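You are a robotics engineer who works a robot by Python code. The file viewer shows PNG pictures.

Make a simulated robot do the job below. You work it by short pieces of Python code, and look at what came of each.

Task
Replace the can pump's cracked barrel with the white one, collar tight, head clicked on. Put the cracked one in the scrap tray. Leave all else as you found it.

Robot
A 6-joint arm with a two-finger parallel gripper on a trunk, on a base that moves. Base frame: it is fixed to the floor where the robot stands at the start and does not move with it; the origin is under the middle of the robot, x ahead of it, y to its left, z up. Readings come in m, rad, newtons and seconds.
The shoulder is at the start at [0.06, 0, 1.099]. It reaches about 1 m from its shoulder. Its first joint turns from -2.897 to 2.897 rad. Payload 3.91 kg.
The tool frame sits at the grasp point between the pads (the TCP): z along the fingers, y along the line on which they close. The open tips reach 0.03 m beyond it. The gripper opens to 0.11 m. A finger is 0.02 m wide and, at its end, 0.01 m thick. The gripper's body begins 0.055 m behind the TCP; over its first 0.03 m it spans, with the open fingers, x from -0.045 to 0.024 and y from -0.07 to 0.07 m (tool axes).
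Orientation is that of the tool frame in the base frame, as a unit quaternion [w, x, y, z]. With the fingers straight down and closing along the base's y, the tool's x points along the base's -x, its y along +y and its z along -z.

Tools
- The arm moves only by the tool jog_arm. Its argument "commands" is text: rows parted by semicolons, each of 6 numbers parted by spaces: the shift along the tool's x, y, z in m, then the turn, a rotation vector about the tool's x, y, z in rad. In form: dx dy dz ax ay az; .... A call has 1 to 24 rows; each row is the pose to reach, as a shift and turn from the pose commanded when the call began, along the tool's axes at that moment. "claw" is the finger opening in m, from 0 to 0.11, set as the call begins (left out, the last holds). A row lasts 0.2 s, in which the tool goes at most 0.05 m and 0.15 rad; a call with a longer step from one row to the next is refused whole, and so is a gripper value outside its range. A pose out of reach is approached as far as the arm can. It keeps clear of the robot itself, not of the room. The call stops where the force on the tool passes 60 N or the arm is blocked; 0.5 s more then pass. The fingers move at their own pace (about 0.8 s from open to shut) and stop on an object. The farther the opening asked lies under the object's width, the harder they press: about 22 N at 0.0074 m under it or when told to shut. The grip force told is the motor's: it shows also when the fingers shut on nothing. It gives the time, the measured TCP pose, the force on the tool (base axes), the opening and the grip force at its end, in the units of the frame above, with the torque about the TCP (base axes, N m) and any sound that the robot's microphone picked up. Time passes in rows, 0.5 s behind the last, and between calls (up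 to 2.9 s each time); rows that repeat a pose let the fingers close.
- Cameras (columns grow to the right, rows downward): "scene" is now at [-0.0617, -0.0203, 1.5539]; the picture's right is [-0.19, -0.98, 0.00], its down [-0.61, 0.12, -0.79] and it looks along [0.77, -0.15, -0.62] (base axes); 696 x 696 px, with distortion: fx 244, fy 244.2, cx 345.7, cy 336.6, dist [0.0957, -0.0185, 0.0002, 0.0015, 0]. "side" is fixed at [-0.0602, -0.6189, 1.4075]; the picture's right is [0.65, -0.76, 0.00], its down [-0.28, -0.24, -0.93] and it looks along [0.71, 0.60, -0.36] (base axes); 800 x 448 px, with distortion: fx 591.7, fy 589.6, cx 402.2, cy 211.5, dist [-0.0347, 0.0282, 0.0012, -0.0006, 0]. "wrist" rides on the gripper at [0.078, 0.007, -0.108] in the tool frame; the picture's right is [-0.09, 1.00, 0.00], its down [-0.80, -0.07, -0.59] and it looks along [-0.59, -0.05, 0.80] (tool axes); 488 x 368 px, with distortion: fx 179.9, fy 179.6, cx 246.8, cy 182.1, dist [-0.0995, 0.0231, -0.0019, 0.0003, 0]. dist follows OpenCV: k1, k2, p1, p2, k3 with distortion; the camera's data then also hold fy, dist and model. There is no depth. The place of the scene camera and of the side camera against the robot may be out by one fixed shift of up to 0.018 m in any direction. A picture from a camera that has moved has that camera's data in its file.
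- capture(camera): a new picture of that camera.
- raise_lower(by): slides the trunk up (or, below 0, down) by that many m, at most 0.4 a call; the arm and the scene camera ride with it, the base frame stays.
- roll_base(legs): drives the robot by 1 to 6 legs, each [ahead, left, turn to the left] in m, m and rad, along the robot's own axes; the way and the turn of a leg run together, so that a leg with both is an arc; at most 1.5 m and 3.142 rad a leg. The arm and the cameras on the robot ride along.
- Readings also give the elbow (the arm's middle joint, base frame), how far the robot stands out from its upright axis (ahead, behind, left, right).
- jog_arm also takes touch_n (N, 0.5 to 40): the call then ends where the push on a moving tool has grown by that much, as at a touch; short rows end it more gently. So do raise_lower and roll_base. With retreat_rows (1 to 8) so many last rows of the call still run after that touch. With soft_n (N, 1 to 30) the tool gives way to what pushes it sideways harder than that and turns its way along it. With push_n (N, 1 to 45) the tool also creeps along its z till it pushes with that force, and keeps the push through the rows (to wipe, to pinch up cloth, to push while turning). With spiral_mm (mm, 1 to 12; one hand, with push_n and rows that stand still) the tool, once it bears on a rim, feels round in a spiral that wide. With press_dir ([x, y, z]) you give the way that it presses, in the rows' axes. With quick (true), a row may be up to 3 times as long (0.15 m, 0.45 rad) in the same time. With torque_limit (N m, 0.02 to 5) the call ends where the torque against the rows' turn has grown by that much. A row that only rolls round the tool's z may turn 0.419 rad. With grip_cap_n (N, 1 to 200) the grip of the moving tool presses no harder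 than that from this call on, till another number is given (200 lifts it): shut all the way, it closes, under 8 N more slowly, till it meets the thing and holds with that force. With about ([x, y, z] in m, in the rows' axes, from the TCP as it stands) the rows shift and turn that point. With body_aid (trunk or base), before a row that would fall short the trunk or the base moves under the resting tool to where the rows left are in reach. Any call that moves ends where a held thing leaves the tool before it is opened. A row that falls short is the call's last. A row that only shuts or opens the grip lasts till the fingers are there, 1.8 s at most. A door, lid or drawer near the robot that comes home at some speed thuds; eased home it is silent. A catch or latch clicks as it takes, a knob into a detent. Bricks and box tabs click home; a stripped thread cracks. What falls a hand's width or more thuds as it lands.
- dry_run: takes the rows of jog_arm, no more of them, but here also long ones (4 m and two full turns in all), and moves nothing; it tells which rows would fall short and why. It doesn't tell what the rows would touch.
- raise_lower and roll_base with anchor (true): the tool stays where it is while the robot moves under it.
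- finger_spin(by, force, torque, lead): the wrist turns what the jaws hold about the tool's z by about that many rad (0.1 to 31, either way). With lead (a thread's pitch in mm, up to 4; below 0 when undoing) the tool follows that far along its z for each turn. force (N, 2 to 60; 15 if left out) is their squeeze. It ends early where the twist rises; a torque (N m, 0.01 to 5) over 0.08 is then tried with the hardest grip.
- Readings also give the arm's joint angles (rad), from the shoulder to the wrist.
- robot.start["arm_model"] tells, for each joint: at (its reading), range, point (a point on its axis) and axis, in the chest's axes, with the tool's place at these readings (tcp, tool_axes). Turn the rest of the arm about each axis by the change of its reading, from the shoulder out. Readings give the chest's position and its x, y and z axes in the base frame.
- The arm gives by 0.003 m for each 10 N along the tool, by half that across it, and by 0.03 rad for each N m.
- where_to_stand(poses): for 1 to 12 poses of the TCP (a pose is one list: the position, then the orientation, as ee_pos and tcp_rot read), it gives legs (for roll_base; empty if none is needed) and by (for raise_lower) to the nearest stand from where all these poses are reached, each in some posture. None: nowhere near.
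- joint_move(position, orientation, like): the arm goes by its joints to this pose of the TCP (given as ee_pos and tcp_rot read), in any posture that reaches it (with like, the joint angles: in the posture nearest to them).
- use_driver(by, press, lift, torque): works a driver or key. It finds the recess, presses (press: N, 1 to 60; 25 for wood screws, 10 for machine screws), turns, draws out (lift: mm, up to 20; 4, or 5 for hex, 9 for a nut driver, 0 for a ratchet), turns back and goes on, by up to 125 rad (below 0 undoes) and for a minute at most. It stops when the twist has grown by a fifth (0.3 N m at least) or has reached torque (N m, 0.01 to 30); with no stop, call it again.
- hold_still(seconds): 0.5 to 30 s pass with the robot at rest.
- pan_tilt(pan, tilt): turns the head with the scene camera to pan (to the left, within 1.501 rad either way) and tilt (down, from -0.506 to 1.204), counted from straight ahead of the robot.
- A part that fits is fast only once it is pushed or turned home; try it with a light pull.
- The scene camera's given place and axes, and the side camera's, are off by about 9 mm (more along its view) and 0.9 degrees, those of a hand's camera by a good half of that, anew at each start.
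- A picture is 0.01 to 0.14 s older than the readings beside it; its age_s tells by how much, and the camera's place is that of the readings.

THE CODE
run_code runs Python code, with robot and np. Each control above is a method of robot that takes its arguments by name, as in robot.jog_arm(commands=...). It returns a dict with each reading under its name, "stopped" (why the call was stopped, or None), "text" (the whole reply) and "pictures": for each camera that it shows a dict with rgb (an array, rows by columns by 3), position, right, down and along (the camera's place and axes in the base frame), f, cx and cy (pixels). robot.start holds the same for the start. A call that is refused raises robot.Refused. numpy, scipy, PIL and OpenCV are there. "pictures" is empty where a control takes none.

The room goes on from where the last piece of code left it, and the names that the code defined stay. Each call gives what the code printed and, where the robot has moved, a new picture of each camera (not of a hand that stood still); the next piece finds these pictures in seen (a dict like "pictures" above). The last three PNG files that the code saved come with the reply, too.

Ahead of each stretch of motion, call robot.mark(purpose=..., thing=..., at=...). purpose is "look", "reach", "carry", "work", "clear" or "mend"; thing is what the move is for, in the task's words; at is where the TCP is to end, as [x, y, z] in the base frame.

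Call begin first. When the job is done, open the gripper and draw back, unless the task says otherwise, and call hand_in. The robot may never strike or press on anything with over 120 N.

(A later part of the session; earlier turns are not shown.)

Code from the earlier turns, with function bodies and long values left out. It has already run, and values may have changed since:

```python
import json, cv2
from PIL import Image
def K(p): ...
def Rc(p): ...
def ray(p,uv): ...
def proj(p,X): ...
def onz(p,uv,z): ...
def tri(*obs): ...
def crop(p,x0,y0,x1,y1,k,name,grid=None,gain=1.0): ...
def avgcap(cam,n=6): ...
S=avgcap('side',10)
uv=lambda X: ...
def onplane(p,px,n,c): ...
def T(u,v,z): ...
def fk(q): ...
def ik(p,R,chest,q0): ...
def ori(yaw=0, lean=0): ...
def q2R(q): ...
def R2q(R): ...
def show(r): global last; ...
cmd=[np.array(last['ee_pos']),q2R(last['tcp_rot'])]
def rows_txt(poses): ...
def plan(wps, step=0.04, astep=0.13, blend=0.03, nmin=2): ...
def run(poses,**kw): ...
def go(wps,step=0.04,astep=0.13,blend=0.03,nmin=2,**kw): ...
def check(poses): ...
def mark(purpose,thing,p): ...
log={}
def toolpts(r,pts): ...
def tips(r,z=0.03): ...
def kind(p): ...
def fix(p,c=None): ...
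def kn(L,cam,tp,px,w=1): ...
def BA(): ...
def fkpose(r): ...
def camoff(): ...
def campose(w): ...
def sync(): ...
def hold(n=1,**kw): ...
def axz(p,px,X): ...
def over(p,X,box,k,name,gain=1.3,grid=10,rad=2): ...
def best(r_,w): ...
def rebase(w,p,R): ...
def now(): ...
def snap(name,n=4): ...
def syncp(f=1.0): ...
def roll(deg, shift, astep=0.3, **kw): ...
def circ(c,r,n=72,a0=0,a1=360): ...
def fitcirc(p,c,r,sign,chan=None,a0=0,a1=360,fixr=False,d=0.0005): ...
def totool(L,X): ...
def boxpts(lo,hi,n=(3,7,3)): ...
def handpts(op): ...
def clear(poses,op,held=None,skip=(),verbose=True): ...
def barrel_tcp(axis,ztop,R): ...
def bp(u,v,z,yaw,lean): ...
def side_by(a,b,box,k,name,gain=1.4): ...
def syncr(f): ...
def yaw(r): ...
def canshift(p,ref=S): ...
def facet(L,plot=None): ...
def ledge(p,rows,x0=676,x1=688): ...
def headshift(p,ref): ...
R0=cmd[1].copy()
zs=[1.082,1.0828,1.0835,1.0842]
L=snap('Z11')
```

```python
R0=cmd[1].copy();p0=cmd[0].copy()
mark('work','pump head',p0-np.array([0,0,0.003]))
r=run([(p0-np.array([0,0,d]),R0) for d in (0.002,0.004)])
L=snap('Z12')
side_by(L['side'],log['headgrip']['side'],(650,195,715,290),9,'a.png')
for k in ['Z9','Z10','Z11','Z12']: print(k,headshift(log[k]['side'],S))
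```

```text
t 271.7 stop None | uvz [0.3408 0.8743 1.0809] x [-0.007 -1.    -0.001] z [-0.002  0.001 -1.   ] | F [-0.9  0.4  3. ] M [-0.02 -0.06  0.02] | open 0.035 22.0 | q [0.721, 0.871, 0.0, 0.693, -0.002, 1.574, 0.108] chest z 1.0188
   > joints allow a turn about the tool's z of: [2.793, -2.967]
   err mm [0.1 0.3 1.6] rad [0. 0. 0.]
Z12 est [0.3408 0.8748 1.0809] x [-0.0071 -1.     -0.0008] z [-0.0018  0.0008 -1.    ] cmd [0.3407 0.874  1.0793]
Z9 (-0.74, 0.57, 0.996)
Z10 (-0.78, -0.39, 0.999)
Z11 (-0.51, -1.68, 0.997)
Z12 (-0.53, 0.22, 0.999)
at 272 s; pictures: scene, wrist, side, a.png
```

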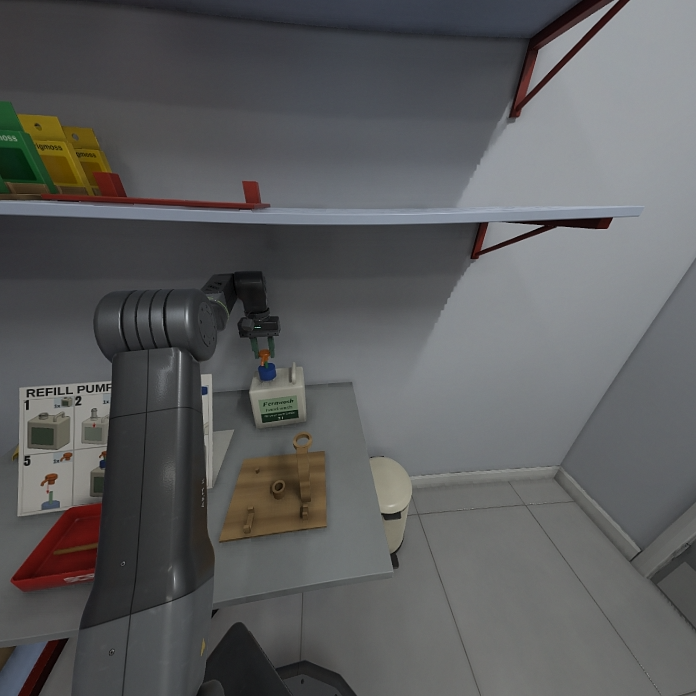

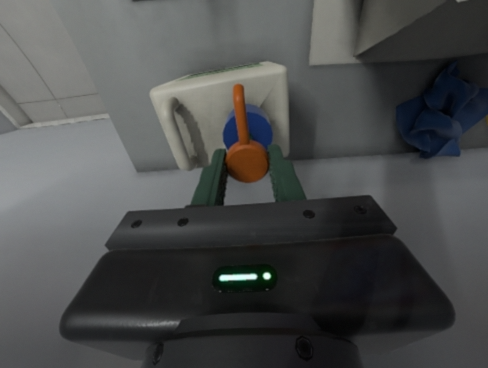

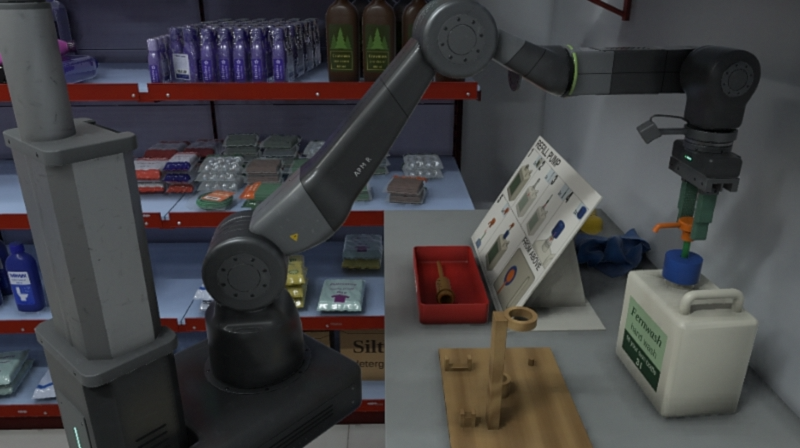

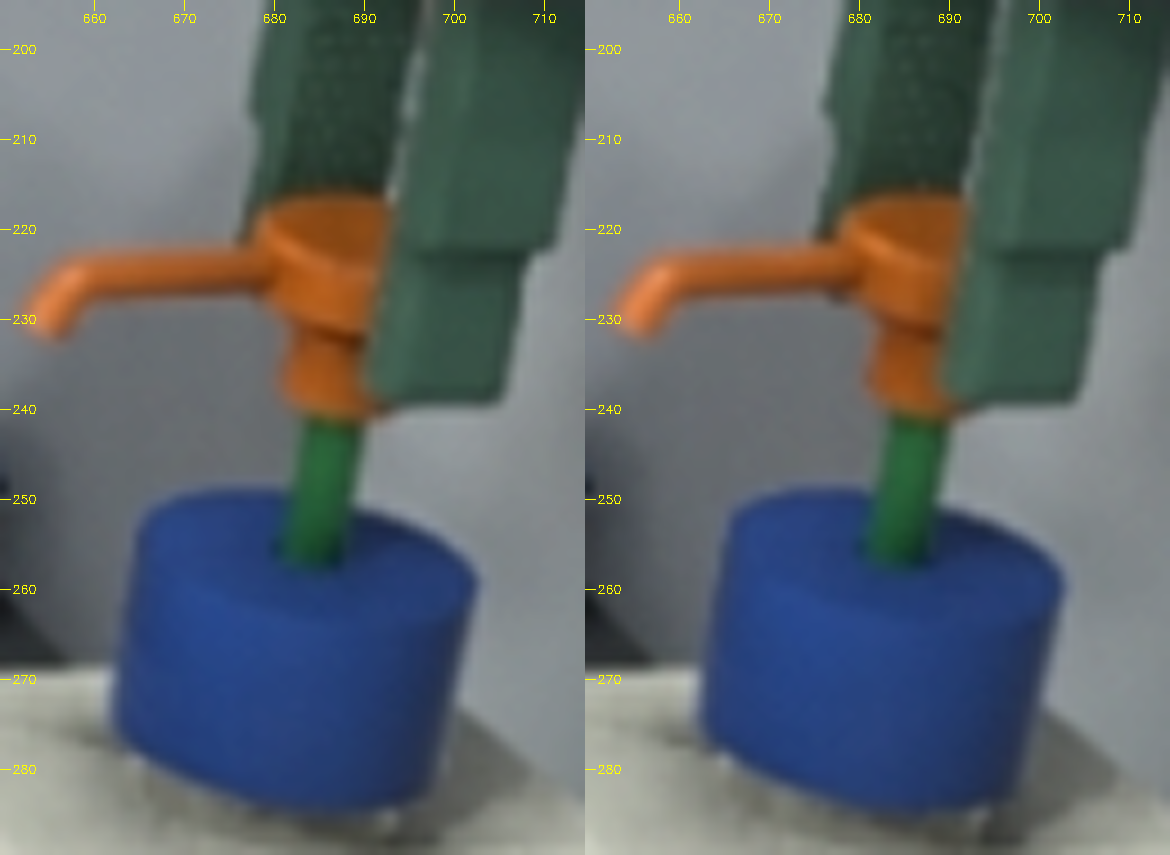

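```python
R0=cmd[1].copy();p0=cmd[0].copy()
ps=plan([(T(.3408,.872,1.135),R0),(T(.35,.60,1.14),R0)],0.04,0.13,0.02,2)
for p,_ in ps: print(uv(p))
print(clear(ps,0.06))
```

```text
[0.3407 0.8736 1.0923]
[0.3408 0.8718 1.1209]
[0.3416 0.8495 1.1354]
[0.3428 0.8137 1.1361]
[0.344  0.7778 1.1367]
[0.3452 0.742  1.1374]
[0.3464 0.7061 1.138 ]
[0.3476 0.6703 1.1387]
[0.3488 0.6344 1.1394]
[0.3497 0.61   1.1398]
[0.35 0.6  1.14]
[0.341 0.874 1.092] [ 0.72  0.87  0.67 -0.    1.6   0.11]  hand-handle 82 | wrist-wall 98 | fore-wall 105 | elbow-shelf 83
[0.341 0.872 1.121] [ 0.72  0.85  0.61 -0.    1.67  0.11]  hand-card9 91 | wrist-shelf 75 | fore-shelf 78 | elbow-shelf 84
[0.342 0.85  1.135] [ 0.72  0.79  0.69 -0.    1.66  0.11]  hand-card9 89 | wrist-shelf 60 | fore-shelf 63 | elbow-shelf 90
[0.343 0.814 1.136] [ 0.71  0.69  0.86 -0.    1.59  0.12]  hand-card9 87 | wrist-shelf 59 | fore-shelf 62 | elbow-shelf 109
[0.344 0.778 1.137] [ 0.7   0.6   1.   -0.    1.54  0.13]  hand-card9 86 | wrist-shelf 59 | fore-shelf 58 | elbow-shelf 136
[0.345 0.742 1.137] [ 0.68  0.52  1.12 -0.    1.5   0.15]  hand-card9 86 | wrist-shelf 58 | fore-shelf 54 | elbow-shelf 166
[0.346 0.706 1.138] [ 0.67  0.43  1.24 -0.    1.47  0.16]  hand-card9 98 | wrist-shelf 57 | fore-shelf 52 | elbow-shelf 198
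[0.348 0.67  1.139] [ 0.66  0.35  1.35 -0.    1.44  0.17]  hand-card9 119 | wrist-shelf 57 | fore-shelf 53 | elbow-shelf 231
[0.349 0.634 1.139] [ 0.64  0.27  1.45 -0.    1.42  0.19]  hand-stand 139 | wrist-shelf 56 | fore-shelf 56 | elbow-shelf 265
[0.35 0.61 1.14] [ 0.62  0.22  1.51 -0.    1.42  0.21]  hand-stand 140 | wrist-shelf 56 | fore-shelf 59 | elbow-shelf 288
[0.35 0.6  1.14] [ 0.62  0.19  1.53 -0.    1.41  0.21]  hand-stand 140 | wrist-shelf 57 | fore-shelf 60 | elbow-shelf 298
every row is in reach
None
at 272 s; pictures: scene, wrist, side
```

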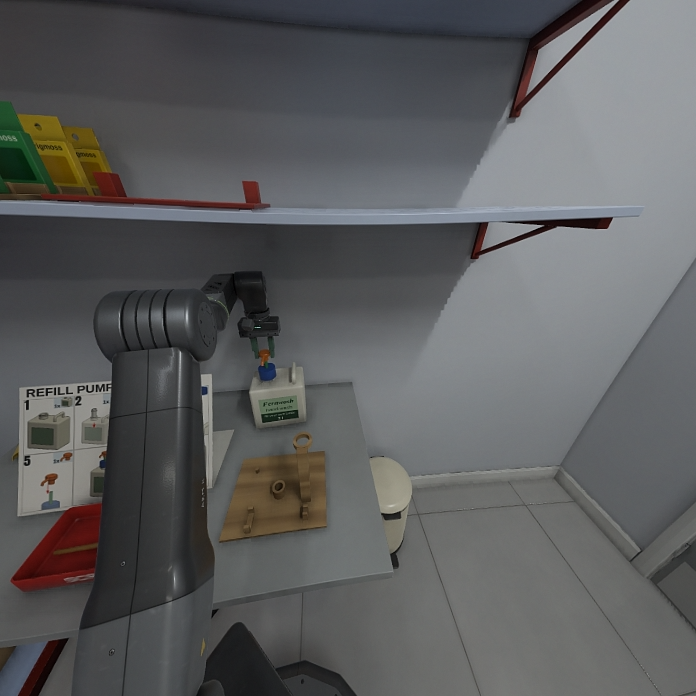

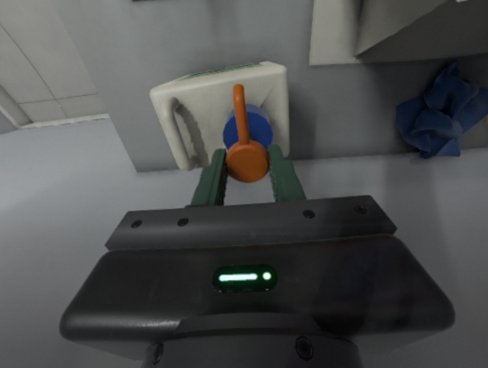

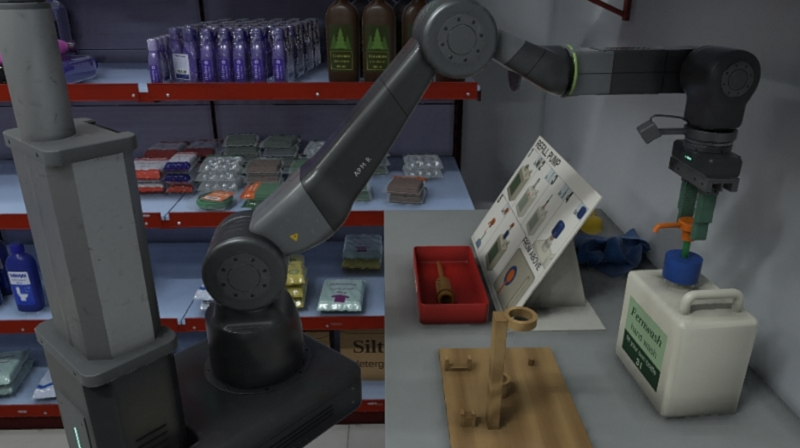

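```python
R0=cmd[1].copy()
end=T(.349,.64,1.14)
mark('clear','pump head',end)
r=hold(1,claw=0.062)
assert r['opening']>0.05
r=go([(T(.3408,.872,1.135),R0),(end,R0)],blend=0.02)
L=snap('END')
side_by(L['side'],S,(610,195,770,425),4,'a.png')
side_by(L['side'],S,(400,230,610,448),3,'b.png')
print(canshift(L['side']),headshift(L['side'],S))
Image.fromarray(np.vstack([np.clip(L['side']['rgb'],0,255).astype(np.uint8),np.clip(S['rgb'],0,255).astype(np.uint8)])).save('c.png')
```

```text
t 272.5 stop None | uvz [0.3404 0.8734 1.079 ] x [-0.007 -1.     0.   ] z [ 0.  0. -1.] | F [-0.1  0.4  0. ] M [0.01 0.03 0.01] | open 0.0618 0.0 | q [0.721, 0.871, 0.0, 0.698, -0.002, 1.571, 0.108] chest z 1.0187
   > mean force: [-0.16, -0.05, 1.38]
   > joints allow a turn about the tool's z of: [2.793, -2.967]
   err mm [-0.3 -0.6 -0.3] rad [0.0008 0.0018 0.    ]
t 275.5 stop None | uvz [0.3477 0.6405 1.14  ] x [-0.007 -1.    -0.002] z [ 0.001  0.002 -1.   ] | F [-0.3  0.8  0.6] M [-0.01 -0.01  0.04] | open 0.0618 0.2 | q [0.641, 0.288, 0.0, 1.426, -0.002, 1.426, 0.188] chest z 1.0197
   > joints allow a turn about the tool's z of: [2.793, -3.142]
   err mm [-1.3  0.5  0. ] rad [-0.001   0.0026  0.    ]
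END est [0.3471 0.6407 1.14  ] x [-0.0071 -1.     -0.0018] z [ 0.0008  0.0018 -1.    ] cmd [0.349 0.64  1.14 ]
[(-0.13, -0.03), (-0.16, -0.07), (-0.15, 0.03)] (-0.19, -0.03, 0.999)
at 276 s; pictures: scene, wrist, side, a.png, b.png, c.png
```

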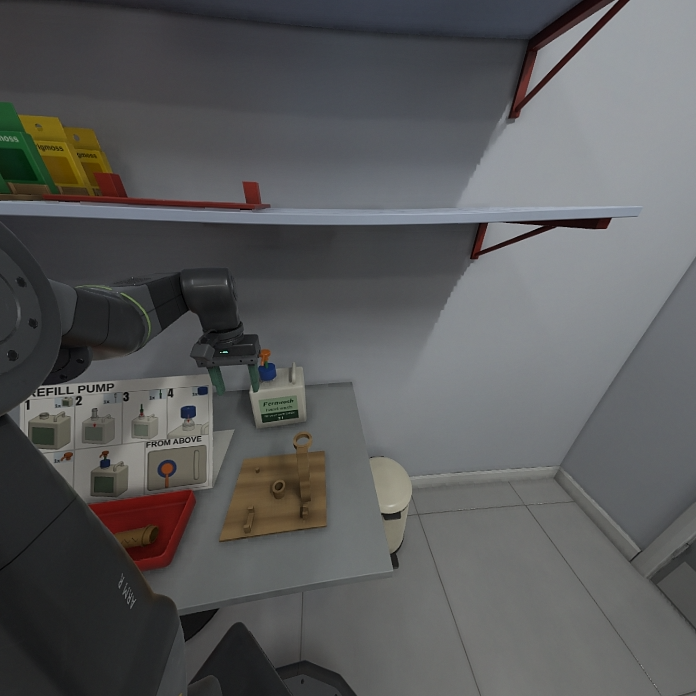

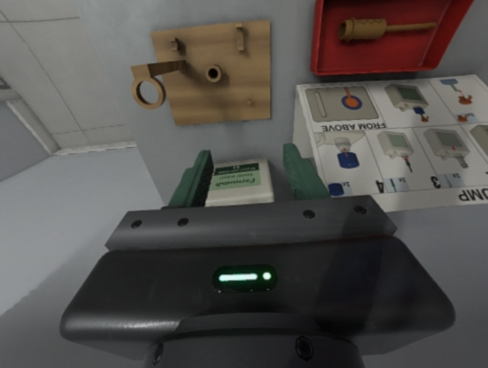

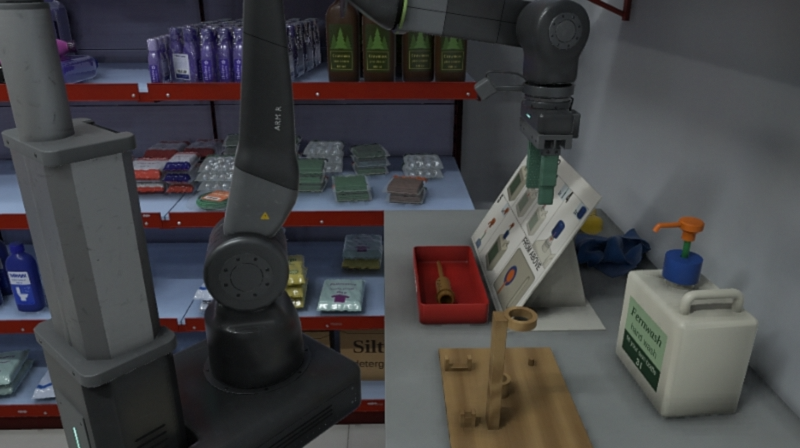

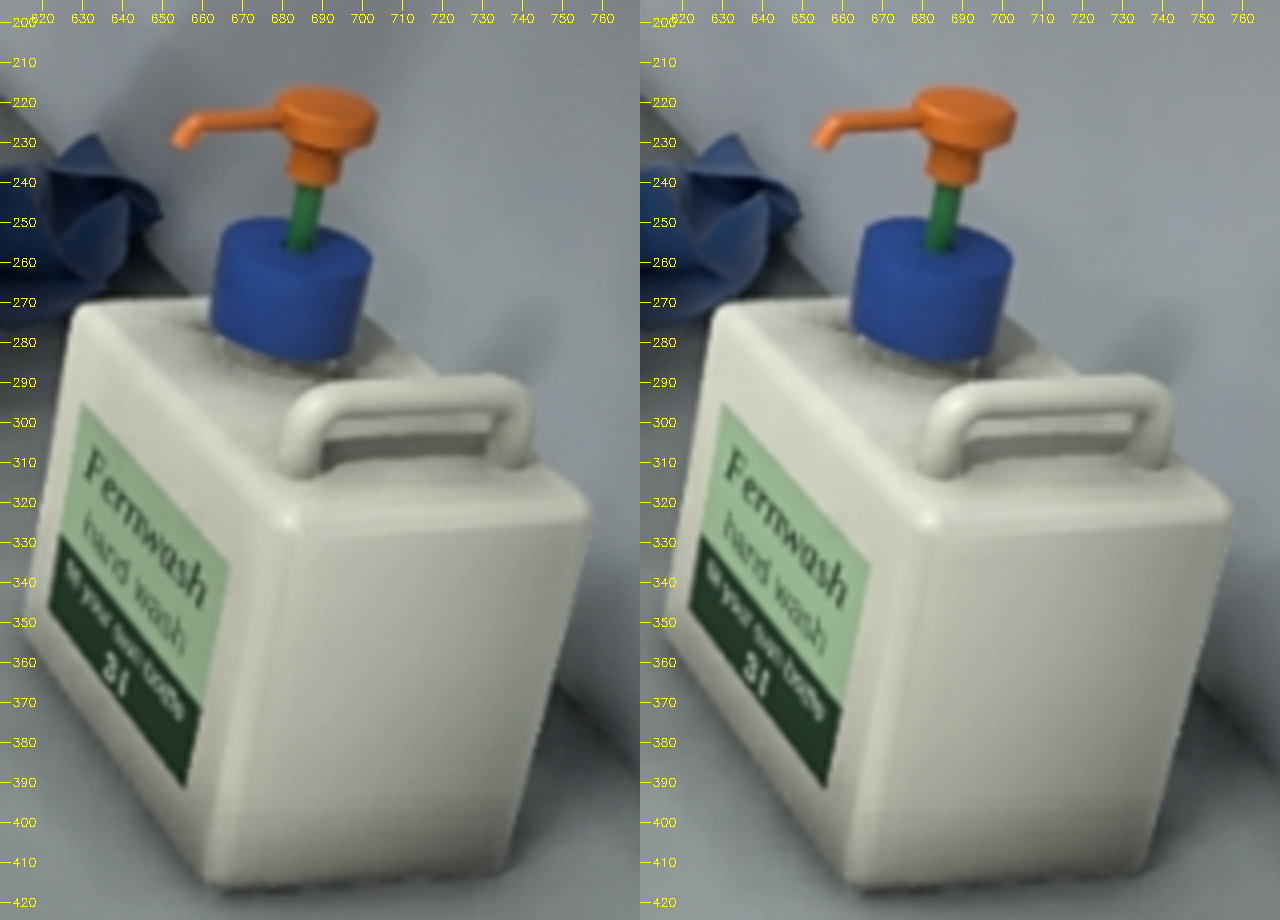

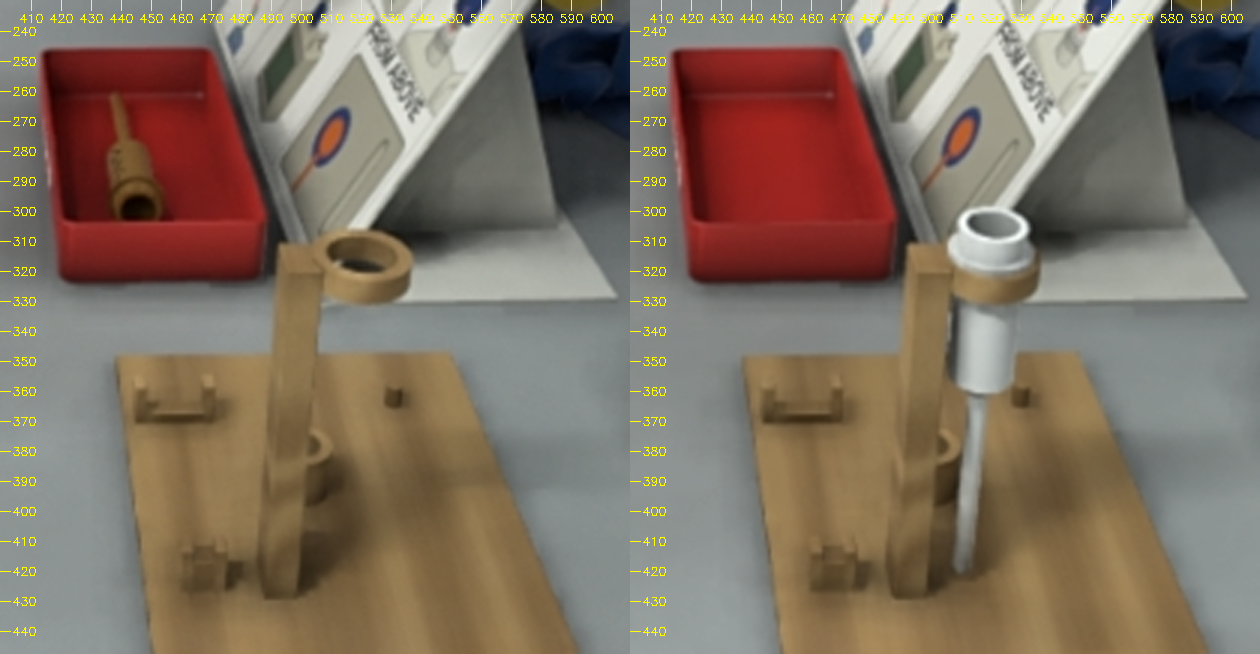

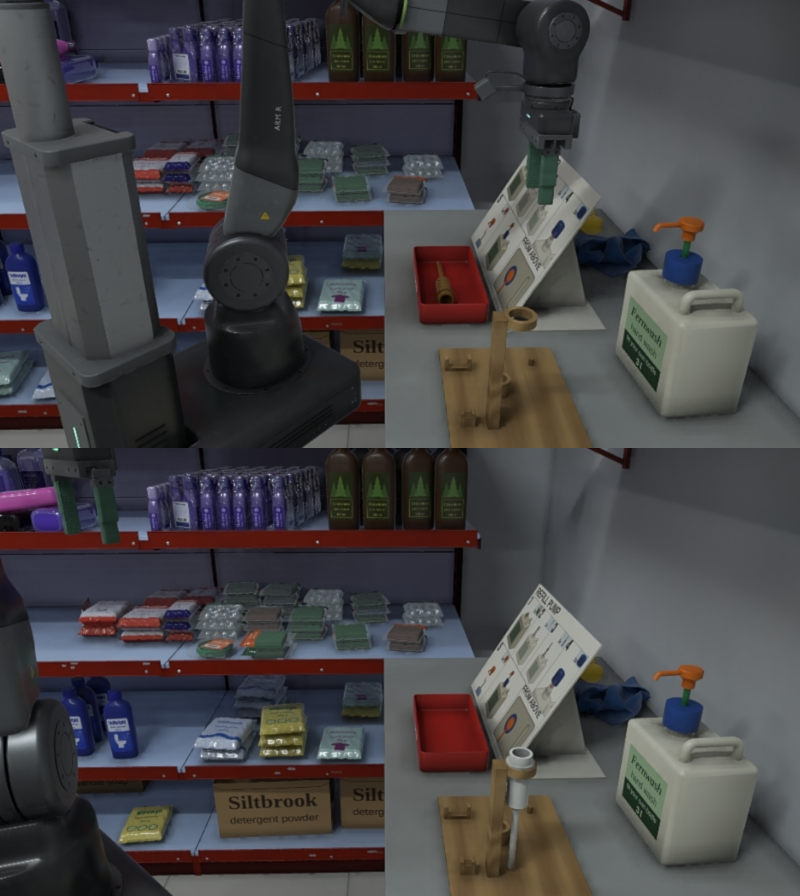

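Request:
hand_in()

```text
Handed in.
```

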